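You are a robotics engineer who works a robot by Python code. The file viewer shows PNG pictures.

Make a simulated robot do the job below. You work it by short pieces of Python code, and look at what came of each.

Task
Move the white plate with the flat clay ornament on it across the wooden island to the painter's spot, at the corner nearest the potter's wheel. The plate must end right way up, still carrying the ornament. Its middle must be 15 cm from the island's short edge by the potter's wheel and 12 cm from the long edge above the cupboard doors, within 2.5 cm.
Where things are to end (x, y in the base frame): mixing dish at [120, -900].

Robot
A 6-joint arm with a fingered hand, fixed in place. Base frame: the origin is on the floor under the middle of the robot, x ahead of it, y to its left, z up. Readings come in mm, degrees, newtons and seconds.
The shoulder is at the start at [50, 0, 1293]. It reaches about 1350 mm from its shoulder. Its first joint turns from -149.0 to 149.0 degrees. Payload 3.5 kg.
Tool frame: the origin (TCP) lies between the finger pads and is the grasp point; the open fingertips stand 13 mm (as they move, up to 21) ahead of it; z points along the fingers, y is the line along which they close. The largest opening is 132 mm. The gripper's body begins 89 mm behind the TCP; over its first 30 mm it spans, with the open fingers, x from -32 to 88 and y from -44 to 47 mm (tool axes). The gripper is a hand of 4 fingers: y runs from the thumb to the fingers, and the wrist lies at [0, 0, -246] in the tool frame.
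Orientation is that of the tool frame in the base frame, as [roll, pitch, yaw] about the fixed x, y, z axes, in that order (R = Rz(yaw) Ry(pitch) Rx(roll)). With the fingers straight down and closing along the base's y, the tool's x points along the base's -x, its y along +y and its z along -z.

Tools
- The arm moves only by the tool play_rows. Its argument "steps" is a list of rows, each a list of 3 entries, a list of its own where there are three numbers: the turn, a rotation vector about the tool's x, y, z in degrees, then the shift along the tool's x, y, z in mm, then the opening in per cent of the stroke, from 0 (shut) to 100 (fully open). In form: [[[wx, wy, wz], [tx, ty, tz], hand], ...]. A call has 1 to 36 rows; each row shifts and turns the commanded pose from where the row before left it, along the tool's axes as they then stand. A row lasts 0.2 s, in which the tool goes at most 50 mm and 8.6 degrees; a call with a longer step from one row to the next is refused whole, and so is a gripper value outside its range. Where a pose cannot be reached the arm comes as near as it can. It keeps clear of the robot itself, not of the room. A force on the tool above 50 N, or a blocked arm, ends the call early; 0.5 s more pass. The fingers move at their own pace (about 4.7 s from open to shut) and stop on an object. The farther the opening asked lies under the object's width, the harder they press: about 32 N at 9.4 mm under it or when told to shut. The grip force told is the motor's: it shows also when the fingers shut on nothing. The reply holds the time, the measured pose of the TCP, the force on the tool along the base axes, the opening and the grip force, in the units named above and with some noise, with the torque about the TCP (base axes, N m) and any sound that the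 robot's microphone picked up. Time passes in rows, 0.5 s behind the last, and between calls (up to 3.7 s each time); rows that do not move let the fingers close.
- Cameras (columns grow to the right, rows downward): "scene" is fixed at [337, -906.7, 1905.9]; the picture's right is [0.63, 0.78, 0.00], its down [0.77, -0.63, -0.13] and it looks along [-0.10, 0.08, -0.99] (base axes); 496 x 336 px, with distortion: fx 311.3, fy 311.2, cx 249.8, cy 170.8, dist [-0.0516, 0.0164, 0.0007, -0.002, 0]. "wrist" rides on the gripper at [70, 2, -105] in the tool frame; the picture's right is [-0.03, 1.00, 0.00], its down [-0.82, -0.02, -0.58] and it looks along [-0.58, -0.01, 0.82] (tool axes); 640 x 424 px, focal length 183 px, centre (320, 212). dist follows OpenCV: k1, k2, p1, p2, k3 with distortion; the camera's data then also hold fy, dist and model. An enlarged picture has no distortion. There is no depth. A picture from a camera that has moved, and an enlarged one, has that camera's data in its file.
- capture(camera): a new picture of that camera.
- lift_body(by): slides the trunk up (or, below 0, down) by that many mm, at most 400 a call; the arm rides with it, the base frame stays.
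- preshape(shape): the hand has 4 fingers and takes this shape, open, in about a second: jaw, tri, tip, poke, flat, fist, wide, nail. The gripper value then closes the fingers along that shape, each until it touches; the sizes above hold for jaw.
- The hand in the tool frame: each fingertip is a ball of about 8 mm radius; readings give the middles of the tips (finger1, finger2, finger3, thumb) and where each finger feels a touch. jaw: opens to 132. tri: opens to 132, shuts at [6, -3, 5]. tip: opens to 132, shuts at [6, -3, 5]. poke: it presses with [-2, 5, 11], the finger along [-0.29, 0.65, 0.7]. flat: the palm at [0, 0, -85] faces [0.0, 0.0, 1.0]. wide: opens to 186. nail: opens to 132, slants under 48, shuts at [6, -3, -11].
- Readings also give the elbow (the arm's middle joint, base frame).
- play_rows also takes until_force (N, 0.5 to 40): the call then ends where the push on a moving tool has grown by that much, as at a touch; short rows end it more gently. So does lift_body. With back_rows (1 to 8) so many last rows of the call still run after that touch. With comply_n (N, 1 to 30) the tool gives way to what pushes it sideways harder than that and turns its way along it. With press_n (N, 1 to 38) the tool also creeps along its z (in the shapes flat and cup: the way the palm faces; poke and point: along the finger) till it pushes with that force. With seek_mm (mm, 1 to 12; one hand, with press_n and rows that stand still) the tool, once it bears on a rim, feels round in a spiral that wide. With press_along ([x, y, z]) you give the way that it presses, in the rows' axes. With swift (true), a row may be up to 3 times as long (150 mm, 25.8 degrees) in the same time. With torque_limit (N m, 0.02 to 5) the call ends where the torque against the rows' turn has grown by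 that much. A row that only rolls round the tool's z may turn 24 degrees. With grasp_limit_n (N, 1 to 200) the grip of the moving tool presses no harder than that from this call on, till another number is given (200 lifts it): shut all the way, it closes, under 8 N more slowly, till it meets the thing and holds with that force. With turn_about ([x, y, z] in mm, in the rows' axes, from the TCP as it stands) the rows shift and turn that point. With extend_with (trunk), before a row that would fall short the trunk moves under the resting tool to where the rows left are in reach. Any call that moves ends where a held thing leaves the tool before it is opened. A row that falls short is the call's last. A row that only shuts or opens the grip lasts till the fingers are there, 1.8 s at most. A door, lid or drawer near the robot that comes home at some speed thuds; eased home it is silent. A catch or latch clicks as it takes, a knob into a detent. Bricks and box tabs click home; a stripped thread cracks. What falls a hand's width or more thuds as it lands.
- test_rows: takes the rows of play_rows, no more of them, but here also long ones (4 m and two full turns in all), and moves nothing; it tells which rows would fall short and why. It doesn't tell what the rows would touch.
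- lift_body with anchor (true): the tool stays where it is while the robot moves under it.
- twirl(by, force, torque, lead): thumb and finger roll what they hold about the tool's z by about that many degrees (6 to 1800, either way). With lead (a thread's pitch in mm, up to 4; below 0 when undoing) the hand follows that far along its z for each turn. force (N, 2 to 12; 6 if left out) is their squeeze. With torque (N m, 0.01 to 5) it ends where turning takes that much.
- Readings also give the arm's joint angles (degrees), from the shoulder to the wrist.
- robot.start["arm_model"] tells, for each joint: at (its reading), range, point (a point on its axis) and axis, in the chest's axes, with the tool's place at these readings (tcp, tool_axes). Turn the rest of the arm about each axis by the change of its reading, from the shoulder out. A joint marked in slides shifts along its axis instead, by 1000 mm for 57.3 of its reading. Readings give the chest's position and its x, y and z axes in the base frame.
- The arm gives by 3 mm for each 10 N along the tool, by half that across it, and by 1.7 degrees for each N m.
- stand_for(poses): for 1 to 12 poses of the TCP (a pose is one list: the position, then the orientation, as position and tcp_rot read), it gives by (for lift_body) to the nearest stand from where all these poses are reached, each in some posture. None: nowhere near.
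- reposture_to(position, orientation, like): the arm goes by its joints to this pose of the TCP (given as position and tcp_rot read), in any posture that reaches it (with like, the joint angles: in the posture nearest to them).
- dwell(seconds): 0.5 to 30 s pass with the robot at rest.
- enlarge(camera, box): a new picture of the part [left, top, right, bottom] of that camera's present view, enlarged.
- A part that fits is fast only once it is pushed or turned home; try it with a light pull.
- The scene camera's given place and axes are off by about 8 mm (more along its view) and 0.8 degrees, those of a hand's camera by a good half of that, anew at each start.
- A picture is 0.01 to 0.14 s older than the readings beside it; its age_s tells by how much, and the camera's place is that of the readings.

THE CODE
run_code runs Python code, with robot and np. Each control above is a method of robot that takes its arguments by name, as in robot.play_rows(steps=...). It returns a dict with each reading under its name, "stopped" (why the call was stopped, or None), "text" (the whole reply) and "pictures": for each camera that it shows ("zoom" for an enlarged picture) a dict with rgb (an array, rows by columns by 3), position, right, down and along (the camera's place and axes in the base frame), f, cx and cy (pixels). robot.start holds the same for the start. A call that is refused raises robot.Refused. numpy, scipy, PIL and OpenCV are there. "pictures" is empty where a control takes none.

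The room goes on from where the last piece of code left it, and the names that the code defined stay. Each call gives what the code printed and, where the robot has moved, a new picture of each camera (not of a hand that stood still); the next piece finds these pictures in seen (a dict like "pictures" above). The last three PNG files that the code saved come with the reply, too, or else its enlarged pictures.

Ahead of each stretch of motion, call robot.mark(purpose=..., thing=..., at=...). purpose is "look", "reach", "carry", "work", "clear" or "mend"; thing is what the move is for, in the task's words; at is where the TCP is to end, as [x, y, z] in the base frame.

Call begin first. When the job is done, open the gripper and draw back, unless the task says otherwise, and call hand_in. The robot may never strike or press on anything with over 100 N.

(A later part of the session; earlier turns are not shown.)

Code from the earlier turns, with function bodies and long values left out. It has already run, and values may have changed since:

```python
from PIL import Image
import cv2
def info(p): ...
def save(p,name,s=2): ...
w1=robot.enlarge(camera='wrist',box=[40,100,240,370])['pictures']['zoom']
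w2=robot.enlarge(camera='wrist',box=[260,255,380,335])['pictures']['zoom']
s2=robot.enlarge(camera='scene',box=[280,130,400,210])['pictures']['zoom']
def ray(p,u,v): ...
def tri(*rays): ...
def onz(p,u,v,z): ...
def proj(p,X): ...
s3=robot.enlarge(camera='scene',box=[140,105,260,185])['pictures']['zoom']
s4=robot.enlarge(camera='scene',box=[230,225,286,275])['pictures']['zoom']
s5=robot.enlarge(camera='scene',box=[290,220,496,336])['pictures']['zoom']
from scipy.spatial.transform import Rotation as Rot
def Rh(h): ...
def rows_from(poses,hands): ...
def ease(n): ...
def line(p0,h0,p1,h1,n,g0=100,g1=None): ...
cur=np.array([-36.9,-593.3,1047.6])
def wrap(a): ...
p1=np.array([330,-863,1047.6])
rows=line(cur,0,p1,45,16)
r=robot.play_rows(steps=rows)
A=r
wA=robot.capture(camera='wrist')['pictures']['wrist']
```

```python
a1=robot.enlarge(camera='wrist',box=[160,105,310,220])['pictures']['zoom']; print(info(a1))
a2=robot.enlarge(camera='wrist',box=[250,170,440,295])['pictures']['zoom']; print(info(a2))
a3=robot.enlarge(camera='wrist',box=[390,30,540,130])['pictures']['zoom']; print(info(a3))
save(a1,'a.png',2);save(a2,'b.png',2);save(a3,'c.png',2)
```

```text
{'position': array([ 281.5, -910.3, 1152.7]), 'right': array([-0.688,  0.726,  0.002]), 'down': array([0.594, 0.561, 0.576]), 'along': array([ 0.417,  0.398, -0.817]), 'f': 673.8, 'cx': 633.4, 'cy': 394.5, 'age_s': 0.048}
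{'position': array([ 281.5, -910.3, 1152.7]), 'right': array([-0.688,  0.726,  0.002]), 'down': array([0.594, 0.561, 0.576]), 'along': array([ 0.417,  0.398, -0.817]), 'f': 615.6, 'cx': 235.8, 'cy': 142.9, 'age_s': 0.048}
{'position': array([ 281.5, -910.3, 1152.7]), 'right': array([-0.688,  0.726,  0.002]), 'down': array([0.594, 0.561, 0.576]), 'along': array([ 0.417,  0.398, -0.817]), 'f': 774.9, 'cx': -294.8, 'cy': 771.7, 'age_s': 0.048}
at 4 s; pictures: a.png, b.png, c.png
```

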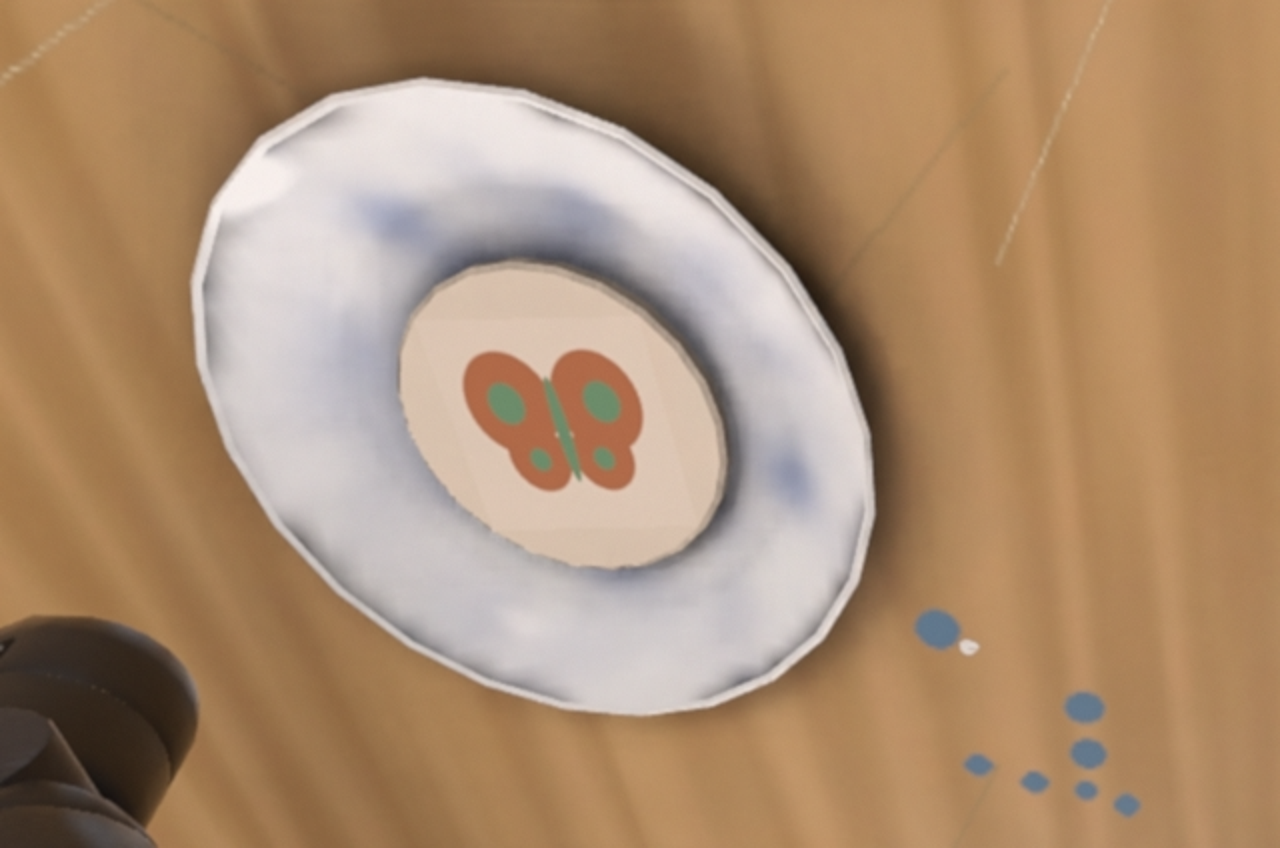

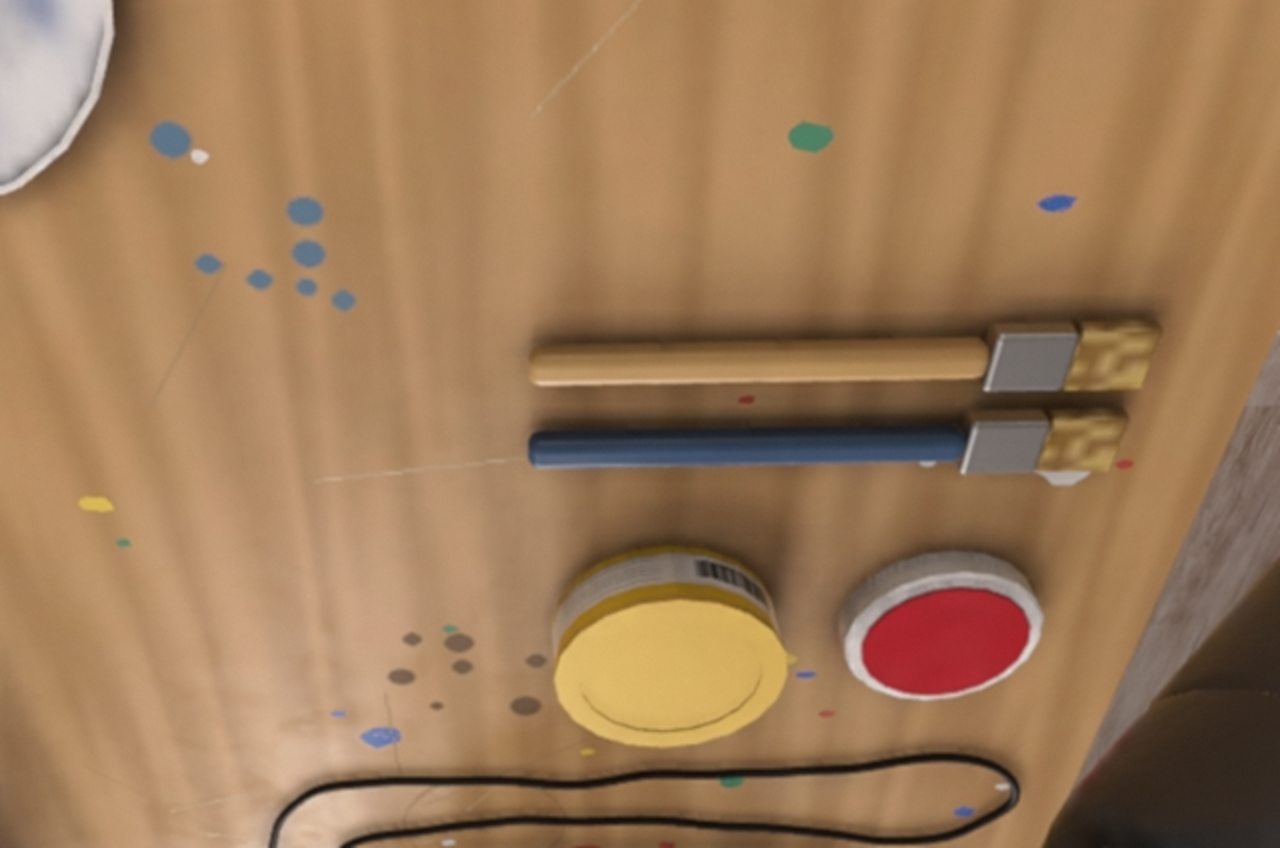

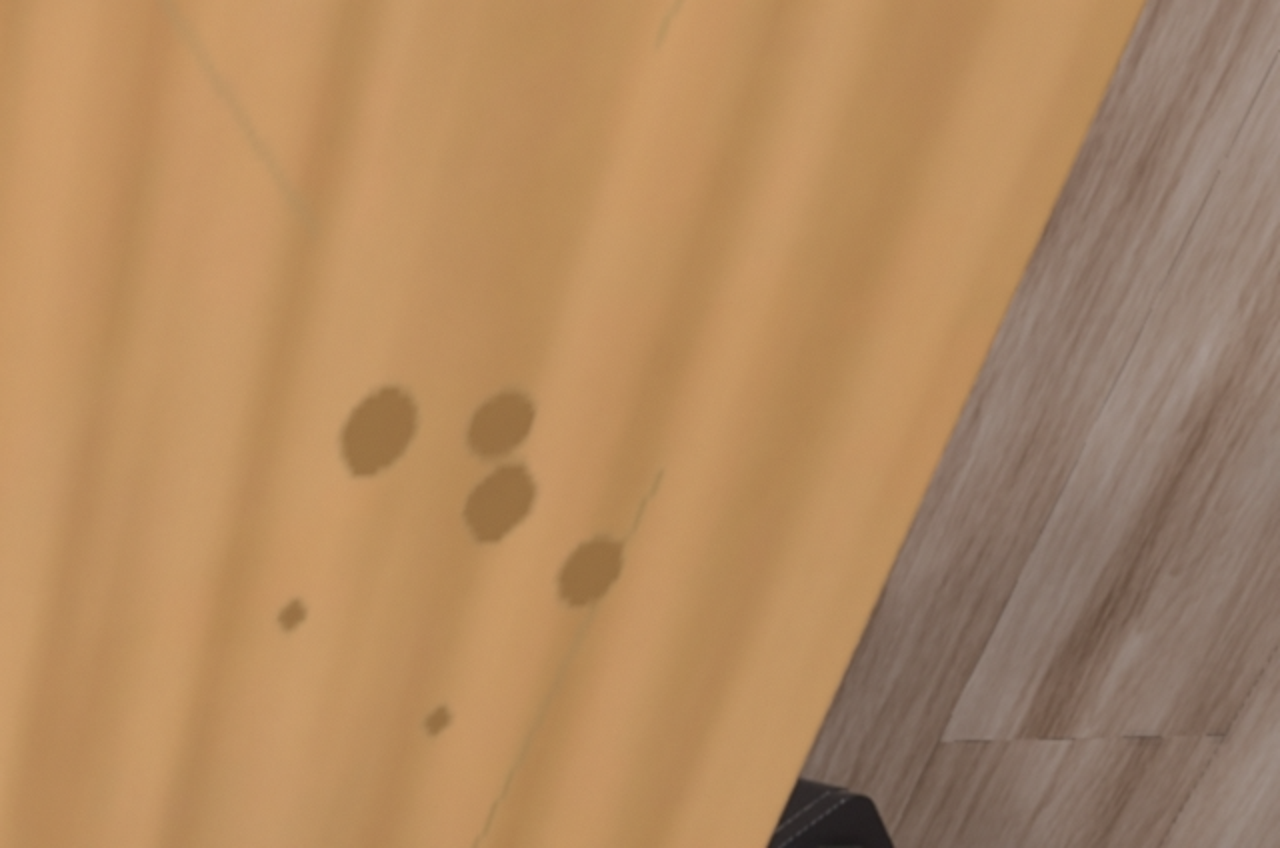

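```python
from scipy.optimize import least_squares
h=lambda u,v:(u/2-0.25,v/2-0.25)
# table points: list of (picture, kind, u, v)
T=[
 [(s2,'s',45,104),(w2,'w',181,92),(a2,'w',*h(1057,203))],
 [(s2,'s',10,189),(w2,'w',58,136),(a2,'w',*h(810,137))],
 [(s2,'s',173,61),(w2,'w',395,136),(a2,'w',*h(1125,464))],
 [(s2,'s',124,210),(w2,'w',191,212),(a2,'w',*h(746,400))],
 [(s2,'s',415,100),(w2,'w',614,283),(a2,'w',*h(963,812))],
 [(s2,'s',326,172),(w2,'w',452,284),(a2,'w',*h(827,714))],
 [(s2,'s',378,217),(w2,'w',460,327),(a2,'w',*h(731,781))],
 [(s5,'s',*h(127,195)),(w2,'w',34,364),(a2,'w',*h(96,504))],
 [(s5,'s',*h(323,88)),(a2,'w',*h(381,737))],
 [(s4,'s',*h(739,49)),(a1,'w',*h(937,629))],
 [(s4,'s',*h(905,49)),(a1,'w',*h(978,765))],
 [(s4,'s',*h(762,22)),(a1,'w',*h(968,647))],
 [(s3,'s',*h(794,392)),(a3,'w',*h(379,431))],
 [(s3,'s',*h(853,299)),(a3,'w',*h(591,571))],
 [(s3,'s',*h(900,345)),(a3,'w',*h(438,720))],
 [(s3,'s',*h(853,412)),(a3,'w',*h(292,615))],
 [(s3,'s',*h(226,115)),(w1,'w',163,38)],
 [(s4,'s',*h(76,449)),(wA,'w',*h(351,187))],
]
Fr=[
 [(s4,'s',*h(462,277)),(a1,'w',*h(602,401))],
 [(s4,'s',*h(454,365)),(a1,'w',*h(506,403))],
 [(s4,'s',*h(513,297)),(a1,'w',*h(604,458))],
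 [(s4,'s',*h(507,357)),(a1,'w',*h(541,459))],
]
def corr(p,e):
    R=np.stack([p['right'],p['down'],p['along']],1)
    R2=R@Rot.from_rotvec(e[3:],degrees=True).as_matrix()
    q=dict(p);q['position']=np.array(p['position'])+R@e[:3];q['right'],q['down'],q['along']=R2.T
    return q
def outline(p,seed):
    im=p['rgb'].astype(float);m=((im[...,2]/(im[...,0]+1))>0.72).astype(np.uint8)
    m&=(im.sum(2)>200).astype(np.uint8)
    cs,_=cv2.findContours(m,cv2.RETR_EXTERNAL,cv2.CHAIN_APPROX_NONE)
    c=[c for c in cs if cv2.pointPolygonTest(c,seed,False)>0][0][:,0].astype(float)
    ce=c.mean(0);c+=0.5*(c-ce)/np.linalg.norm(c-ce,axis=1)[:,None]
    return c[::max(1,len(c)//60)]
rims=[(s4,'s',outline(s4,(240,160))),(a1,'w',outline(a1,(270,200)))]
def onz_v(p,uv,z):
    d=p['along']+np.outer((uv[:,0]-p['cx'])/p['f'],p['right'])+np.outer((uv[:,1]-p['cy'])/p['f'],p['down'])
    return p['position']+d*((z-p['position'][2])/d[:,2])[:,None]
def BA(T,Fr,rims):
    x0=np.concatenate([np.zeros(12),[852,465,-962,870,71,860]]+[onz(t[0][0],t[0][2],t[0][3],852)[:2] for t in T+Fr])
    def res(x):
        E={'s':x[:6],'w':x[6:12]};o=[x[:6]/[8,8,12,.8,.8,.8],x[6:12]/[4,4,4,.45,.45,.45]]
        for i,t in enumerate(T+Fr):
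            X=np.r_[x[18+2*i:20+2*i],x[12] if i<len(T) else x[17]]
            for p,k,u,v in t:
                o.append((proj(corr(p,E[k]),X)-[u,v])/(1.0 if k=='s' else max(0.7,p['f']/600)))
        for p,k,uv in rims:
            X=onz_v(corr(p,E[k]),uv,x[15]);o.append((np.linalg.norm(X[:,:2]-x[13:15],axis=1)-x[16])/1.5)
        return np.concatenate(o)
    s=least_squares(res,x0);sd=np.sqrt(np.diag(np.linalg.inv(s.jac.T@s.jac)))
    print('cost',s.cost,len(s.fun));print('scene',s.x[:6],'wrist',s.x[6:12]);print('Z,cx,cy,rimz,R,ornz',s.x[12:18],sd[12:18])
    return s
s=BA(T,Fr,rims);print('corner',s.x[18+32:18+34])
```

```text
cost 7.937412938669231 242
scene [ 6.757  1.737 22.342 -0.187  0.727 -0.309] wrist [ 0.692 -2.709 -5.009 -0.052  0.135 -0.225]
Z,cx,cy,rimz,R,ornz [ 856.199  461.166 -951.612  874.132   69.83   866.139] [4.378 3.017 3.663 4.432 0.476 4.476]
corner [ -67.272 -915.174]
at 4 s; pictures: none, as the robot has not moved
```

```python
f1=robot.enlarge(camera='wrist',box=[380,165,560,345])['pictures']['zoom']; print(info(f1))
f2=robot.enlarge(camera='scene',box=[215,150,305,250])['pictures']['zoom']; print(info(f2))
save(f1,'a.png',2);save(f2,'b.png',2)
im=robot.start['pictures']['wrist']['rgb'][160:340,370:500];save(im,'c.png',5)
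```

```text
{'position': array([ 281.5, -910.3, 1152.7]), 'right': array([-0.688,  0.726,  0.002]), 'down': array([0.594, 0.561, 0.576]), 'along': array([ 0.417,  0.398, -0.817]), 'f': 430.5, 'cx': -33.3, 'cy': 110.7, 'age_s': 0.048}
{'position': array([ 337. , -906.7, 1905.9]), 'right': array([0.632, 0.775, 0.   ]), 'down': array([ 0.769, -0.627, -0.128]), 'along': array([-0.099,  0.081, -0.992]), 'f': 1023.9, 'cx': 213.9, 'cy': 68.5, 'age_s': 0.046}
at 4 s; pictures: a.png, b.png, c.png
```

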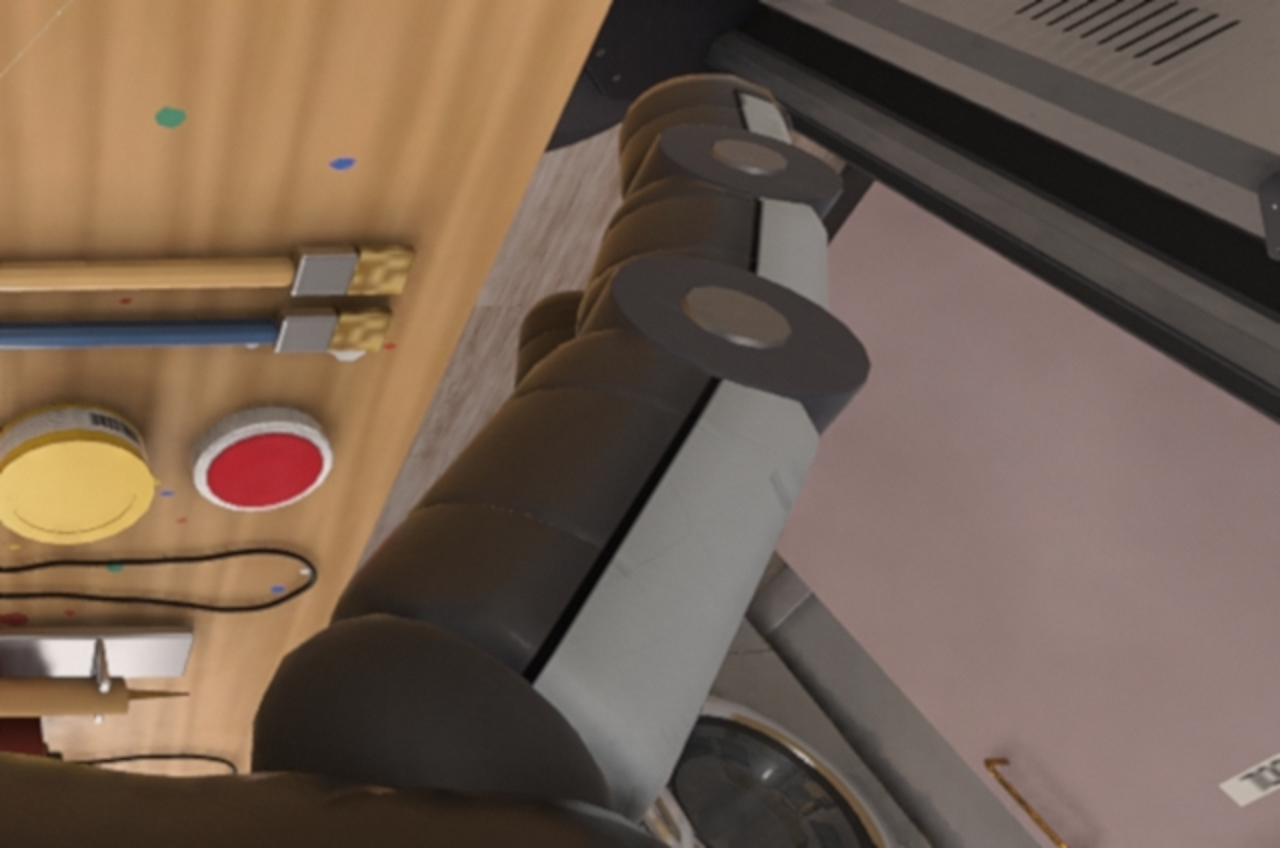

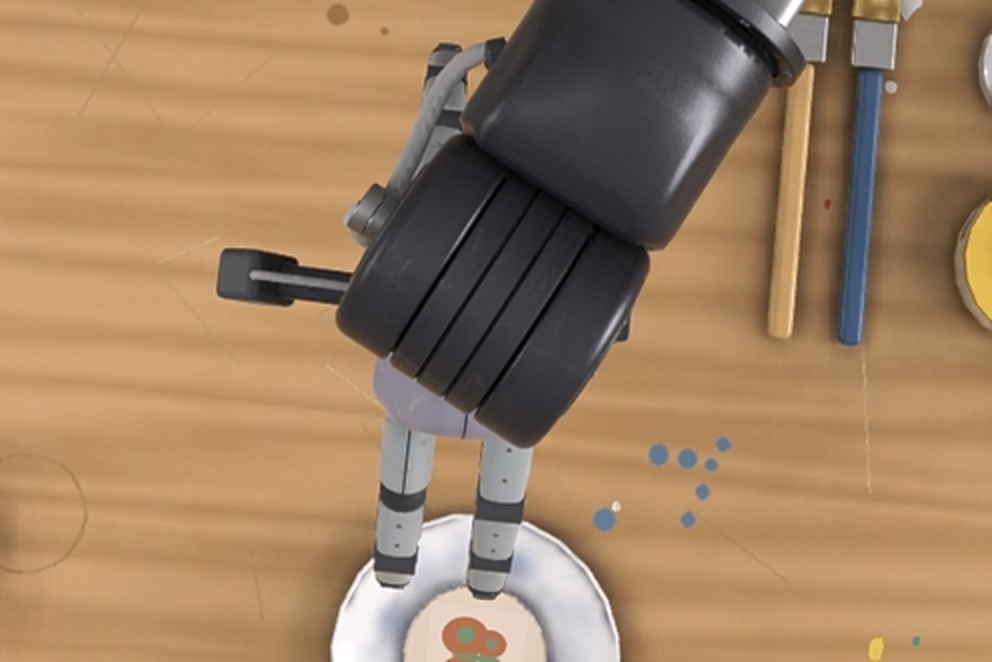

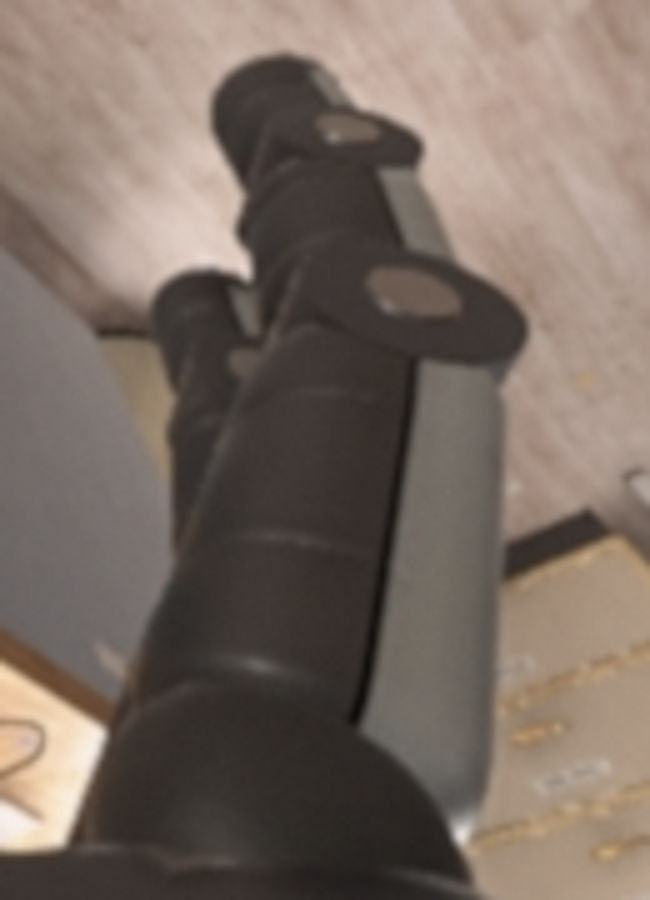

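```python
def pose(r): return np.array(r['position']),Rot.from_euler('xyz',r['tcp_rot'],degrees=True).as_matrix()
def intool(p,r,u,v,x):
    P,R=pose(r);o,d=ray(p,u,v);o=R.T@(o-P);d=R.T@d
    return o+d*(x-o[0])/d[0]
w0=robot.start['pictures']['wrist']
for e in (np.zeros(6),s.x[6:12]):
    print('wide',intool(corr(f1,e),A,*h(700,140),18),intool(corr(f1,e),A,*h(749,156),27.5),intool(corr(f1,e),A,*h(737,316),28.5))
    print('jaw',intool(corr(w0,e),robot.start,370+281/5,160+122/5,18),intool(corr(w0,e),robot.start,370+205/5,160+320/5,-18),intool(corr(w0,e),robot.start,370+348/5,160+128/5,27.5),intool(corr(w0,e),robot.start,370+413/5,160+291/5,28.5))
```

```text
wide [ 18.     85.859 -21.062] [ 27.5    72.132 -39.795] [ 28.5    54.169 -61.626]
jaw [18.    65.06  -3.683] [-18.     67.574   2.159] [ 27.5    59.354 -23.581] [ 28.5    49.167 -51.19 ]
wide [ 18.     96.    -14.568] [ 27.5    82.447 -33.755] [ 28.5    62.221 -58.381]
jaw [18.    72.545  4.003] [-18.     72.752   5.999] [ 27.5    67.516 -16.093] [ 28.5    56.193 -46.983]
at 4 s; pictures: none, as the robot has not moved
```

```python
p2=np.array([462,-954,1047.6])
robot.mark(purpose='reach',thing='white plate',at=[462,-954,868])
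rows=line(p1,45,p2,45,8,100,90)
print(robot.test_rows(steps=rows)['text'])
B=robot.play_rows(steps=rows);print(B['text'])
wB=robot.capture(camera='wrist')['pictures']['wrist']
b1=robot.enlarge(camera='wrist',box=[255,85,440,215])['pictures']['zoom']
Cc=robot.lift_body(by=-125);print(Cc['text'])
wC=robot.capture(camera='wrist')['pictures']['wrist'];print(info(wC))
c1=robot.enlarge(camera='wrist',box=[160,80,500,300])['pictures']['zoom'];print(info(c1))
save(b1,'a.png',2);save(c1,'b.png',2)
```

```text
every row is in reach
fingertips at the last pose, as now bent (base frame): [[378.0, -895.0, 1059.0], [403.0, -870.0, 1059.0], [546.0, -1013.0, 1059.0], [521.0, -1038.0, 1061.0]]
time_s: 6.5
position: [461.7, -952.2, 1047.7]
tcp_rot: [179.9, -0.1, -135.0]
contact_force: [-0.4, 0.3, 0.6]
moment: [0.01, 0.0, -0.02]
gripper_width: 167.1
grasp_force: 0.1
shape: wide
fingertips: [[17.3, 92.1, -7.2], [-18.1, 92.4, -6.8], [-17.8, -91.7, -7.0], [18.0, -91.1, -7.5]]
joint angles: [66.6, 0.0, 16.0, 16.0, -0.1, -90.1, 158.4]
elbow: [423.1, -859.4, 1292.0]
joints allow a turn about the tool's z of: [10.0, -330.0]
trunk travel left (down, up): [-958.0, 12.0]
chest position: [0.8, -0.7, 1293.9]
chest axes: [[1.0, 0.0, 0.0], [0.0, 1.0, 0.0], [0.0, 0.0, 1.0]]
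time_s: 8.3
position: [462.0, -952.8, 919.0]
tcp_rot: [179.9, 0.0, -135.0]
contact_force: [0.6, 0.0, -0.6]
moment: [0.0, 0.01, 0.0]
gripper_width: 167.1
grasp_force: 0.1
shape: wide
fingertips: [[17.3, 92.1, -7.2], [-18.1, 92.4, -6.8], [-17.8, -91.7, -7.0], [18.0, -91.1, -7.5]]
joint angles: [66.6, 0.0, 16.0, 16.0, -0.1, -90.0, 158.4]
elbow: [422.7, -860.9, 1169.5]
trunk travel left (down, up): [-833.0, 137.0]
chest position: [0.2, 0.7, 1166.9]
chest axes: [[1.0, 0.0, -0.0001], [0.0, 1.0, 0.0002], [0.0001, -0.0002, 1.0]]
{'position': array([  411.3, -1000.1,  1025.7]), 'right': array([-0.688,  0.726,  0.001]), 'down': array([0.593, 0.561, 0.577]), 'along': array([ 0.418,  0.397, -0.817]), 'f': 182.8, 'cx': 320.0, 'cy': 212.0, 'age_s': 0.022}
{'position': array([  411.3, -1000.1,  1025.7]), 'right': array([-0.688,  0.726,  0.001]), 'down': array([0.593, 0.561, 0.577]), 'along': array([ 0.418,  0.397, -0.817]), 'f': 344.0, 'cx': 301.2, 'cy': 253.4, 'age_s': 0.022}
at 8 s; pictures: scene, wrist, a.png, b.png
```

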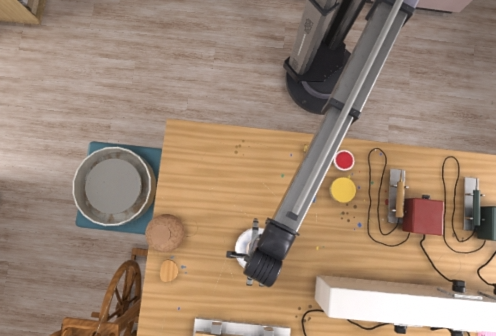

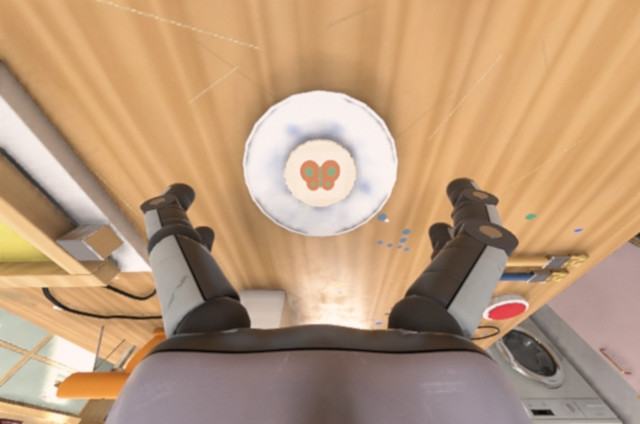

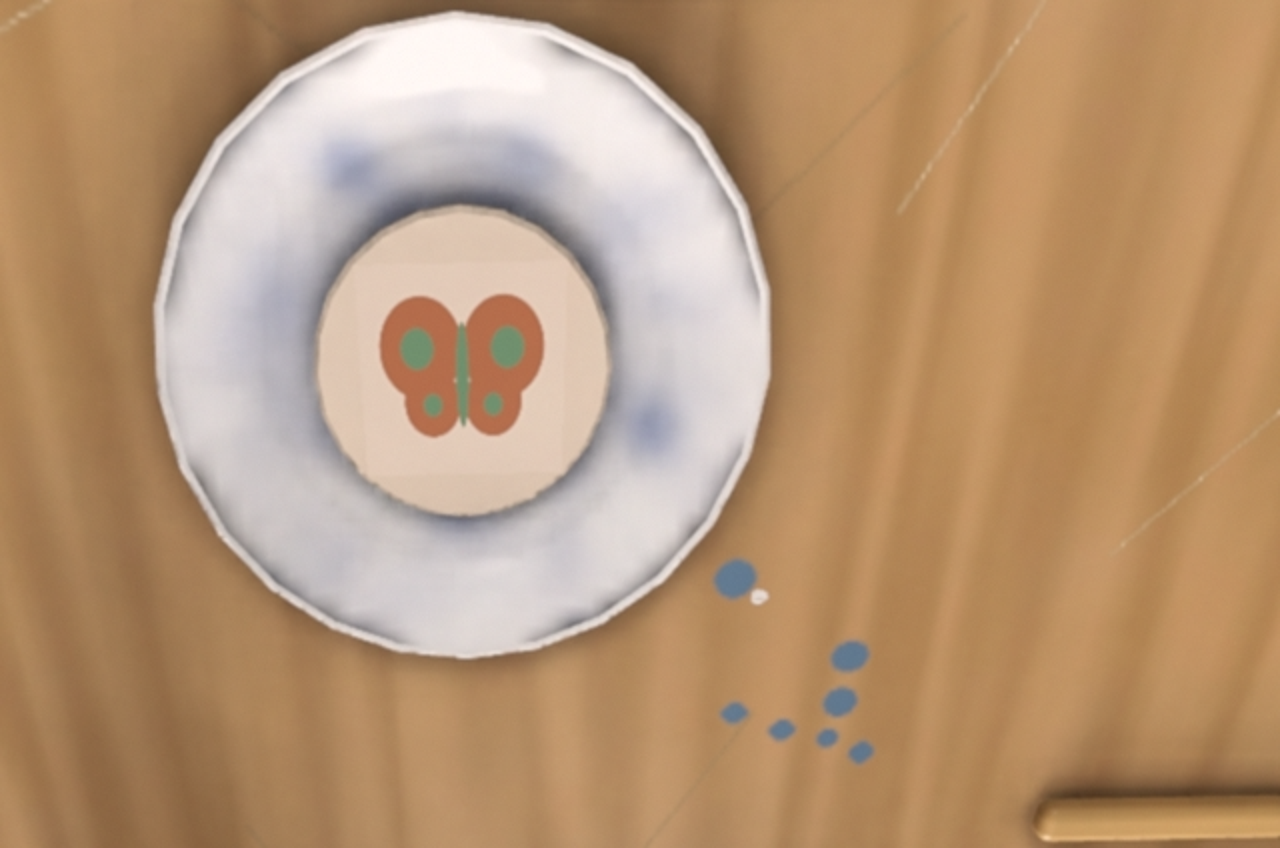

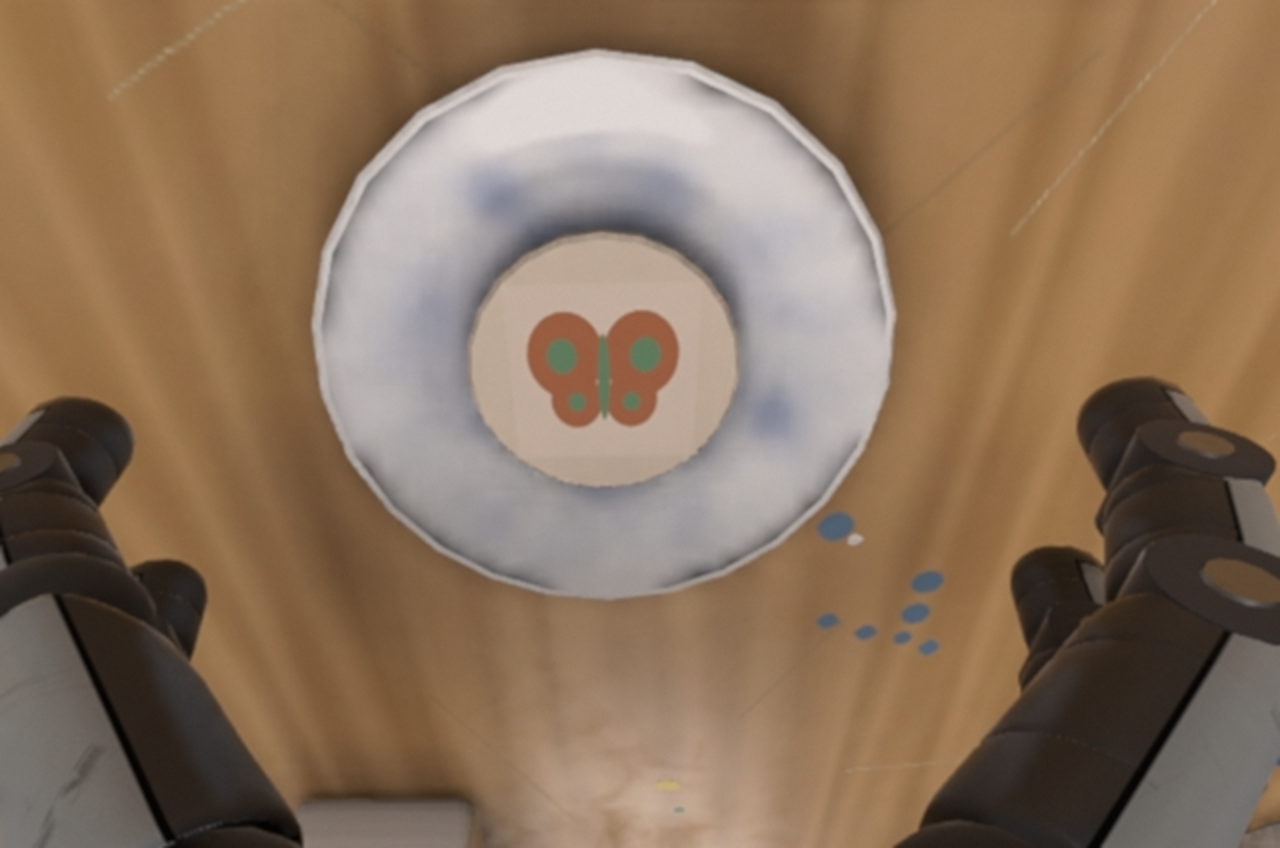

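```python
print(info(b1))
T[9]+= [(b1,'w',*h(736,579)),(c1,'w',*h(836,526))]
T[10]+=[(b1,'w',*h(734,713)),(c1,'w',*h(827,621))]
T[11]+=[(b1,'w',*h(759,597)),(c1,'w',*h(855,539))]
T[7]+=[(c1,'w',*h(667,786))]
T+=[[(a1,'w',*h(1084,707)),(b1,'w',*h(850,656)),(c1,'w',*h(927,581))],[(a1,'w',*h(1127,805)),(b1,'w',*h(861,752)),(c1,'w',*h(929,648))],[(a1,'w',*h(998,265)),(b1,'w',*h(899,213)),(c1,'w',*h(1013,235))]]
for t,b,c in zip(Fr,[(507,347),(417,349),(492,404),(433,405)],[(645,354),(561,356),(631,401),(577,402)]):
    t+=[(b1,'w',*h(*b)),(c1,'w',*h(*c))]
rims+=[(b1,'w',outline(b1,(230,170))),(c1,'w',outline(c1,(300,170)))]
s=BA(T,Fr,rims)
c2=robot.enlarge(camera='wrist',box=[415,160,515,260])['pictures']['zoom']
c3=robot.enlarge(camera='wrist',box=[130,165,230,265])['pictures']['zoom']
def drawtips(p,r,e,name,P=None):
    P0,R=pose(r);P=P0 if P is None else P
    im=cv2.resize(np.ascontiguousarray(p['rgb']),None,fx=2,fy=2,interpolation=cv2.INTER_CUBIC)
    for ee,col in ((np.zeros(6),(255,0,0)),(e,(0,255,0))):
        q=corr(p,ee)
        for t in r['fingertips']:
            X=P+R@np.array(t);d=X-q['position'];d/=np.linalg.norm(d);a=np.cross(d,[0,0,1]);a/=np.linalg.norm(a);b=np.cross(d,a)
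            pts=proj(q,np.array([X+8*(np.cos(k)*a+np.sin(k)*b) for k in np.linspace(0,6.283,40)]))
            cv2.polylines(im,[(pts*2).astype(np.int32)],True,col,1)
    Image.fromarray(im).save(name)
drawtips(c2,Cc,s.x[6:12],'a.png',np.array([462,-952.5,920.5]));drawtips(c3,Cc,s.x[6:12],'b.png',np.array([462,-952.5,920.5]))
```

```text
{'position': array([  411.2, -1000.2,  1153.3]), 'right': array([-0.69 ,  0.724,  0.002]), 'down': array([0.593, 0.563, 0.576]), 'along': array([ 0.416,  0.398, -0.818]), 'f': 596.1, 'cx': 230.3, 'cy': 414.2, 'age_s': 0.032}
cost 45.84900306233215 416
scene [ 7.5    1.397 25.825  0.011  0.744  0.025] wrist [ 5.852 -1.89  -5.561 -0.026 -0.177 -0.009]
Z,cx,cy,rimz,R,ornz [ 858.058  457.089 -948.995  876.324   69.36   869.27 ] [3.812 0.926 1.159 3.825 0.16  3.828]
at 8 s; pictures: a.png, b.png
```

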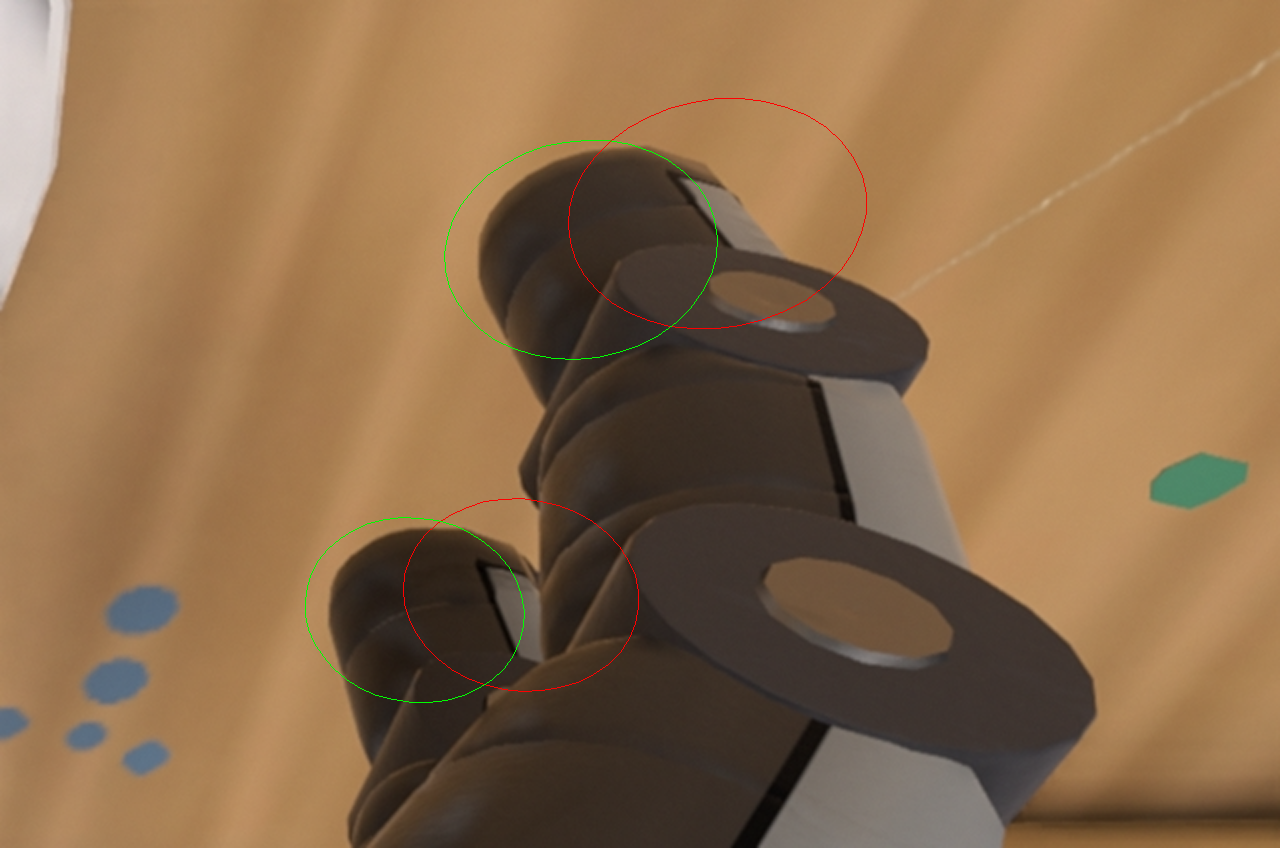

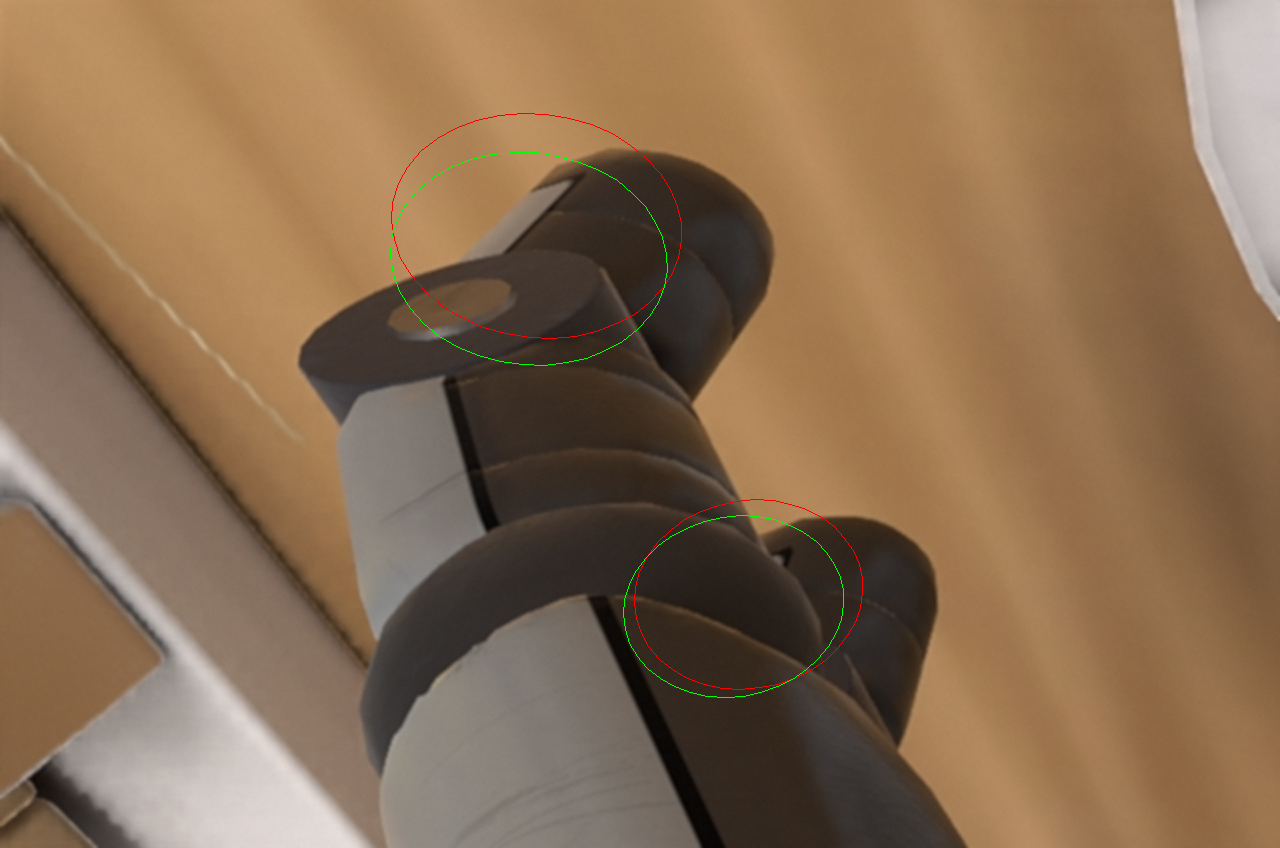

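```python
sil=[(c2,[18,91.7,-7],[(480,265),(487,225),(510,193),(550,165),(600,150)]),
(c2,[-18,91.7,-7],[(330,615),(335,580),(355,553),(390,533),(425,527)]),
(c3,[18,-91.3,-7.5],[(773,250),(762,210),(730,178),(690,158),(640,150)]),
(c3,[-18,-91.7,-7],[(937,595),(930,562),(905,533),(875,520),(845,517)])]
# nominal mount from all views
ms=[];Rm=[]
for p,r in ((w0,robot.start),(wA,A),(wB,B),(wC,Cc)):
    P,R=pose(r);ms.append(R.T@(p['position']-P));Rm.append(R.T@np.stack([p['right'],p['down'],p['along']],1))
print(np.array(ms));m0=np.mean(ms,0);R0=Rot.from_matrix(Rm).mean().as_matrix()
def toolcam(p):
    q=dict(p);q['position']=m0;q['right'],q['down'],q['along']=R0.T;return q
def BA2(T,Fr,rims,views):
    def vid(p): return int(np.argmin([np.linalg.norm(p['position']-v['position']) for v in views]))
    n=len(T+Fr);k0=18+2*n
    x0=np.concatenate([np.zeros(12),[856,460,-952,874,70,866]]+[onz(t[0][0],t[0][2],t[0][3],856)[:2] for t in T+Fr]+[np.zeros(6*len(views)+2)])
    def cam(x,p,k):
        if k=='s': q=corr(p,x[:6]);q['f']=p['f']*(1+x[-1]);return q
        i=vid(p);q=corr(p,x[6:12]+x[k0+6*i:k0+6*i+6]);q['f']=p['f']*(1+x[-2]);return q
    def res(x):
        o=[x[:6]/[8,8,20,.8,.8,.8],x[6:12]/[4,4,6,.45,.45,.45],x[k0:-2]/np.tile([.6,.6,.6,.08,.08,.08],len(views)),x[-2:]/0.005]
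        for i,t in enumerate(T+Fr):
            X=np.r_[x[18+2*i:20+2*i],x[12] if i<len(T) else x[17]]
            for p,k,u,v in t:o.append((proj(cam(x,p,k),X)-[u,v])/(0.8 if k=='s' else max(0.6,p['f']/800)))
        for p,k,uv in rims:
            X=onz_v(cam(x,p,k),uv,x[15]);o.append((np.linalg.norm(X[:,:2]-x[13:15],axis=1)-x[16])/1.5)
        for p,X,pts in sil:
            q=corr(toolcam(p),x[6:12]);q['f']=p['f']*(1+x[-2])
            o.append(np.array([np.linalg.norm(np.cross(X-q['position'],ray(q,*h(*uv))[1]))-8 for uv in pts])/0.6)
        return np.concatenate(o)
    s=least_squares(res,x0,x_scale='jac');sd=np.sqrt(np.diag(np.linalg.inv(s.jac.T@s.jac)))
    print('cost',s.cost,len(s.fun));print('scene',s.x[:6],'wrist',s.x[6:12],'f',s.x[-2:]);print('Z,cx,cy,rimz,R,ornz',s.x[12:18],sd[12:18]);print(s.fun[-20:]);print(s.x[k0:-2].reshape(-1,6))
    return s,cam
s,cam=BA2(T,Fr,rims,[w0,wA,wB,wC]);print('corner',s.x[18+32:18+34])
```

```text
[[  70.517    1.3   -104.923]
 [  68.703    0.962 -105.379]
 [  69.834    1.952 -105.475]
 [  69.296    2.59  -106.696]]
cost 16.563876812770406 462
scene [ 5.225  0.367 15.928 -0.242  0.668 -0.33 ] wrist [-0.291 -2.465 -9.934 -0.128  0.068 -0.251] f [0.002 0.001]
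Z,cx,cy,rimz,R,ornz [ 859.561  460.159 -953.816  877.229   70.023  869.477] [0.676 0.617 0.57  0.768 0.206 0.802]
[-0.122  0.101  0.113  0.176  0.267  0.428  0.281 -0.085 -0.496 -0.781
 -0.431  0.296  0.489  0.681  0.798  0.358  0.279 -0.003 -0.485 -0.96 ]
[[ 0.034  0.059  0.109  0.038 -0.017  0.01 ]
 [ 0.534 -0.577 -0.394  0.002  0.07  -0.01 ]
 [-0.417  0.168  0.539 -0.027 -0.073  0.027]
 [-0.068  0.341 -0.277 -0.028  0.023 -0.013]]
corner [ -69.339 -917.409]
at 8 s; pictures: none, as the robot has not moved
```

```python
robot.mark(purpose='reach',thing='white plate',at=[460,-954,873])
D=robot.lift_body(by=-47.5,until_force=6);print(D['text'])
wD=robot.capture(camera='wrist')['pictures']['wrist'];print(info(wD))
d1=robot.enlarge(camera='wrist',box=[140,90,500,328])['pictures']['zoom']
save(d1,'a.png',2)
```

```text
time_s: 11.7
position: [462.4, -952.7, 875.1]
tcp_rot: [179.9, 0.0, -135.0]
contact_force: [-0.3, -0.5, -0.4]
moment: [-0.03, 0.03, 0.03]
gripper_width: 167.1
grasp_force: 0.0
shape: wide
fingertips: [[17.3, 92.1, -7.2], [-18.1, 92.4, -6.8], [-17.8, -91.7, -7.0], [18.0, -91.1, -7.5]]
joint angles: [66.6, 0.0, 16.0, 16.0, -0.1, -90.0, 158.4]
elbow: [421.1, -860.5, 1122.1]
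trunk travel left (down, up): [-786.0, 184.0]
chest position: [1.1, 0.2, 1120.6]
chest axes: [[1.0, 0.0, 0.0], [0.0, 1.0, 0.0], [0.0, 0.0, 1.0]]
{'position': array([ 411.5, -999.9,  980.2]), 'right': array([-0.689,  0.724,  0.   ]), 'down': array([0.592, 0.563, 0.576]), 'along': array([ 0.417,  0.398, -0.817]), 'f': 182.8, 'cx': 320.0, 'cy': 212.0, 'age_s': 0.038}
at 12 s; pictures: scene, wrist, a.png
```

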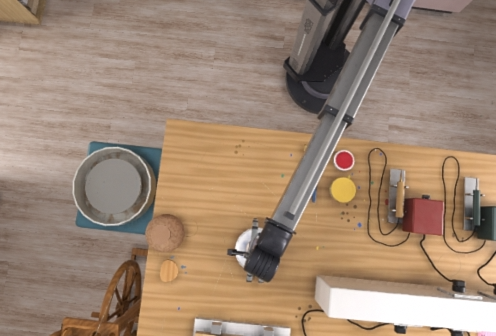

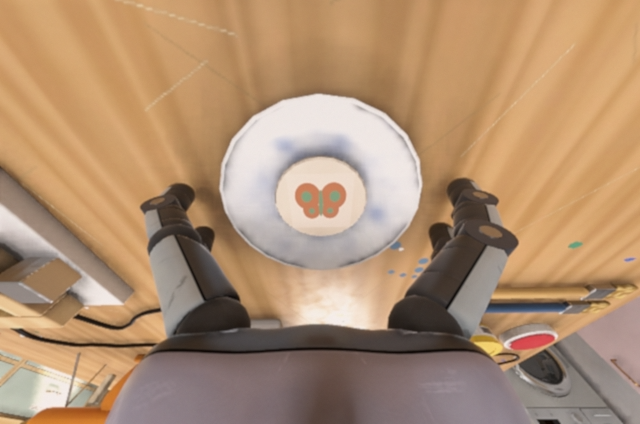

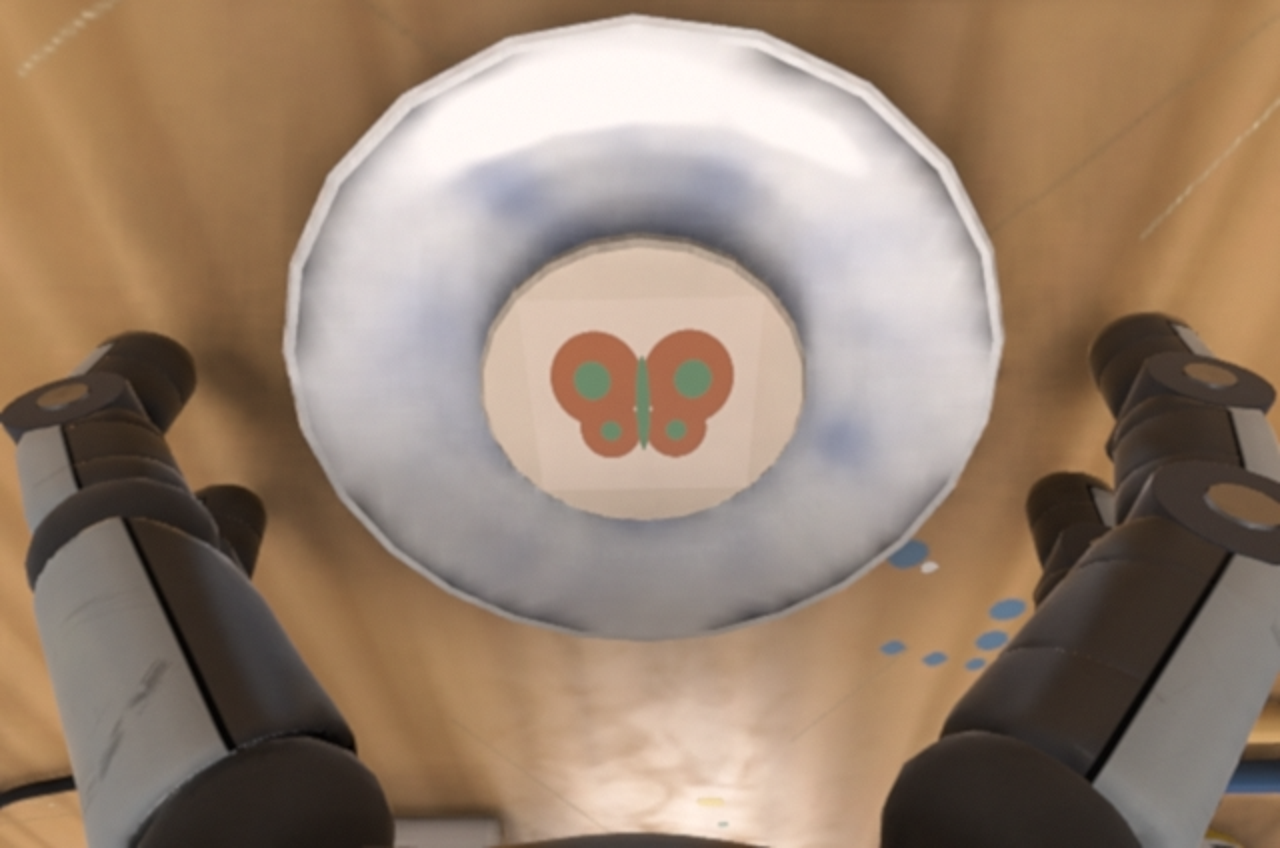

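```python
T[10]+=[(d1,'w',*h(893,648))];T[11]+=[(d1,'w',*h(929,567))];T[7]+=[(d1,'w',*h(711,801))]
T[18]+=[(d1,'w',*h(1007,609))];T[20]+=[(d1,'w',*h(1142,238))]
for t,c in zip(Fr,[(693,379),(592,381),(676,430),(611,431)]): t+=[(d1,'w',*h(*c))]
rims+=[(d1,'w',outline(d1,(320,170)))]
uv=rims[-1][2];rims[-1]=(d1,'w',uv[uv[:,1]<300])
s,cam=BA2(T,Fr,rims,[w0,wA,wB,wC,wD])
def rim_in_tool(p,uv,Rr):
    q=corr(toolcam(p),s.x[6:12]);q['f']=p['f']*(1+s.x[-2])
    def res(x):
        n=np.array([x[3],x[4],1.]);n/=np.linalg.norm(n);o=[]
        for u,v in uv:
            a,d=ray(q,u,v);X=a+d*((x[:3]-a)@n)/(d@n);o.append(np.linalg.norm(X-x[:3])-Rr)
        return np.array(o)
    z=least_squares(res,np.zeros(5),loss='soft_l1',f_scale=0.5);return z.x[:3],np.degrees(z.x[3:]),np.median(abs(z.fun))
print(rim_in_tool(d1,rims[-1][2],s.x[16]))
```

```text
cost 55.70416775313818 537
scene [ 5.484  1.296 16.786 -0.192  0.652 -0.34 ] wrist [-0.132 -2.489 -9.986 -0.138  0.026 -0.271] f [0.003 0.001]
Z,cx,cy,rimz,R,ornz [ 859.503  459.809 -953.691  878.192   69.812  869.775] [0.586 0.521 0.486 0.641 0.193 0.674]
[-0.148  0.092  0.119  0.197  0.299  0.396  0.276 -0.066 -0.454 -0.726
 -0.407  0.303  0.479  0.659  0.767  0.398  0.289 -0.025 -0.53  -1.021]
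[[ 0.034  0.033  0.191  0.045 -0.008  0.02 ]
 [ 0.58  -0.543 -0.401  0.02   0.087 -0.028]
 [-0.221  0.137  0.593 -0.024 -0.06   0.028]
 [ 0.097  0.452 -0.295 -0.017  0.02  -0.032]
 [-0.382 -0.084 -0.111 -0.039 -0.035  0.021]]
(array([ 2.622,  0.229, -2.862]), array([-0.802,  0.101]), np.float64(0.18439037486845677))
at 12 s; pictures: none, as the robot has not moved
```

```python
robot.mark(purpose='reach',thing='white plate',at=[460,-954,872])
r=robot.lift_body(by=-2.5);print(r['position'],r['chest position'])
rows=[[[0,0,0],[1.2,0.1,0],85],[[0,0,0],[1.2,0.1,0],81]]+[[[0,0,0],[0,0,0],g] for g in (78,75,72,68,68,68)]
E=robot.play_rows(steps=rows,grasp_limit_n=14);print(E['text'])
e1=robot.enlarge(camera='wrist',box=[140,90,500,328])['pictures']['zoom']
save(e1,'a.png',2)
```

```text
[461.8, -953.6, 873.0] [-0.3, 1.5, 1118.1]
time_s: 15.5
position: [459.6, -955.3, 872.6]
tcp_rot: [179.9, -0.1, -135.0]
contact_force: [-0.6, -0.9, 5.9]
mean force: [0.06, -0.01, 2.7]
moment: [0.05, 0.03, 0.06]
gripper_width: 129.4
grasp_force: 11.4
shape: wide
fingertips: [[18.6, 72.9, 5.4], [-18.4, 72.2, 6.5], [-18.6, -71.6, 4.8], [19.6, -73.2, 5.1]]
touch: [[17.0, 66.0, -4.0], [-17.1, 66.0, -3.7], [-17.2, -67.1, -4.6], [17.7, -67.1, -4.0]]
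joint angles: [66.7, 0.0, 16.0, 16.0, -0.1, -90.1, 158.3]
elbow: [420.1, -860.9, 1119.1]
joints allow a turn about the tool's z of: [10.0, -330.0]
trunk travel left (down, up): [-783.0, 187.0]
chest position: [-0.5, 0.6, 1118.0]
chest axes: [[1.0, 0.0, 0.0002], [0.0, 1.0, -0.0005], [-0.0002, 0.0005, 1.0]]
at 15 s; pictures: scene, wrist, a.png
```

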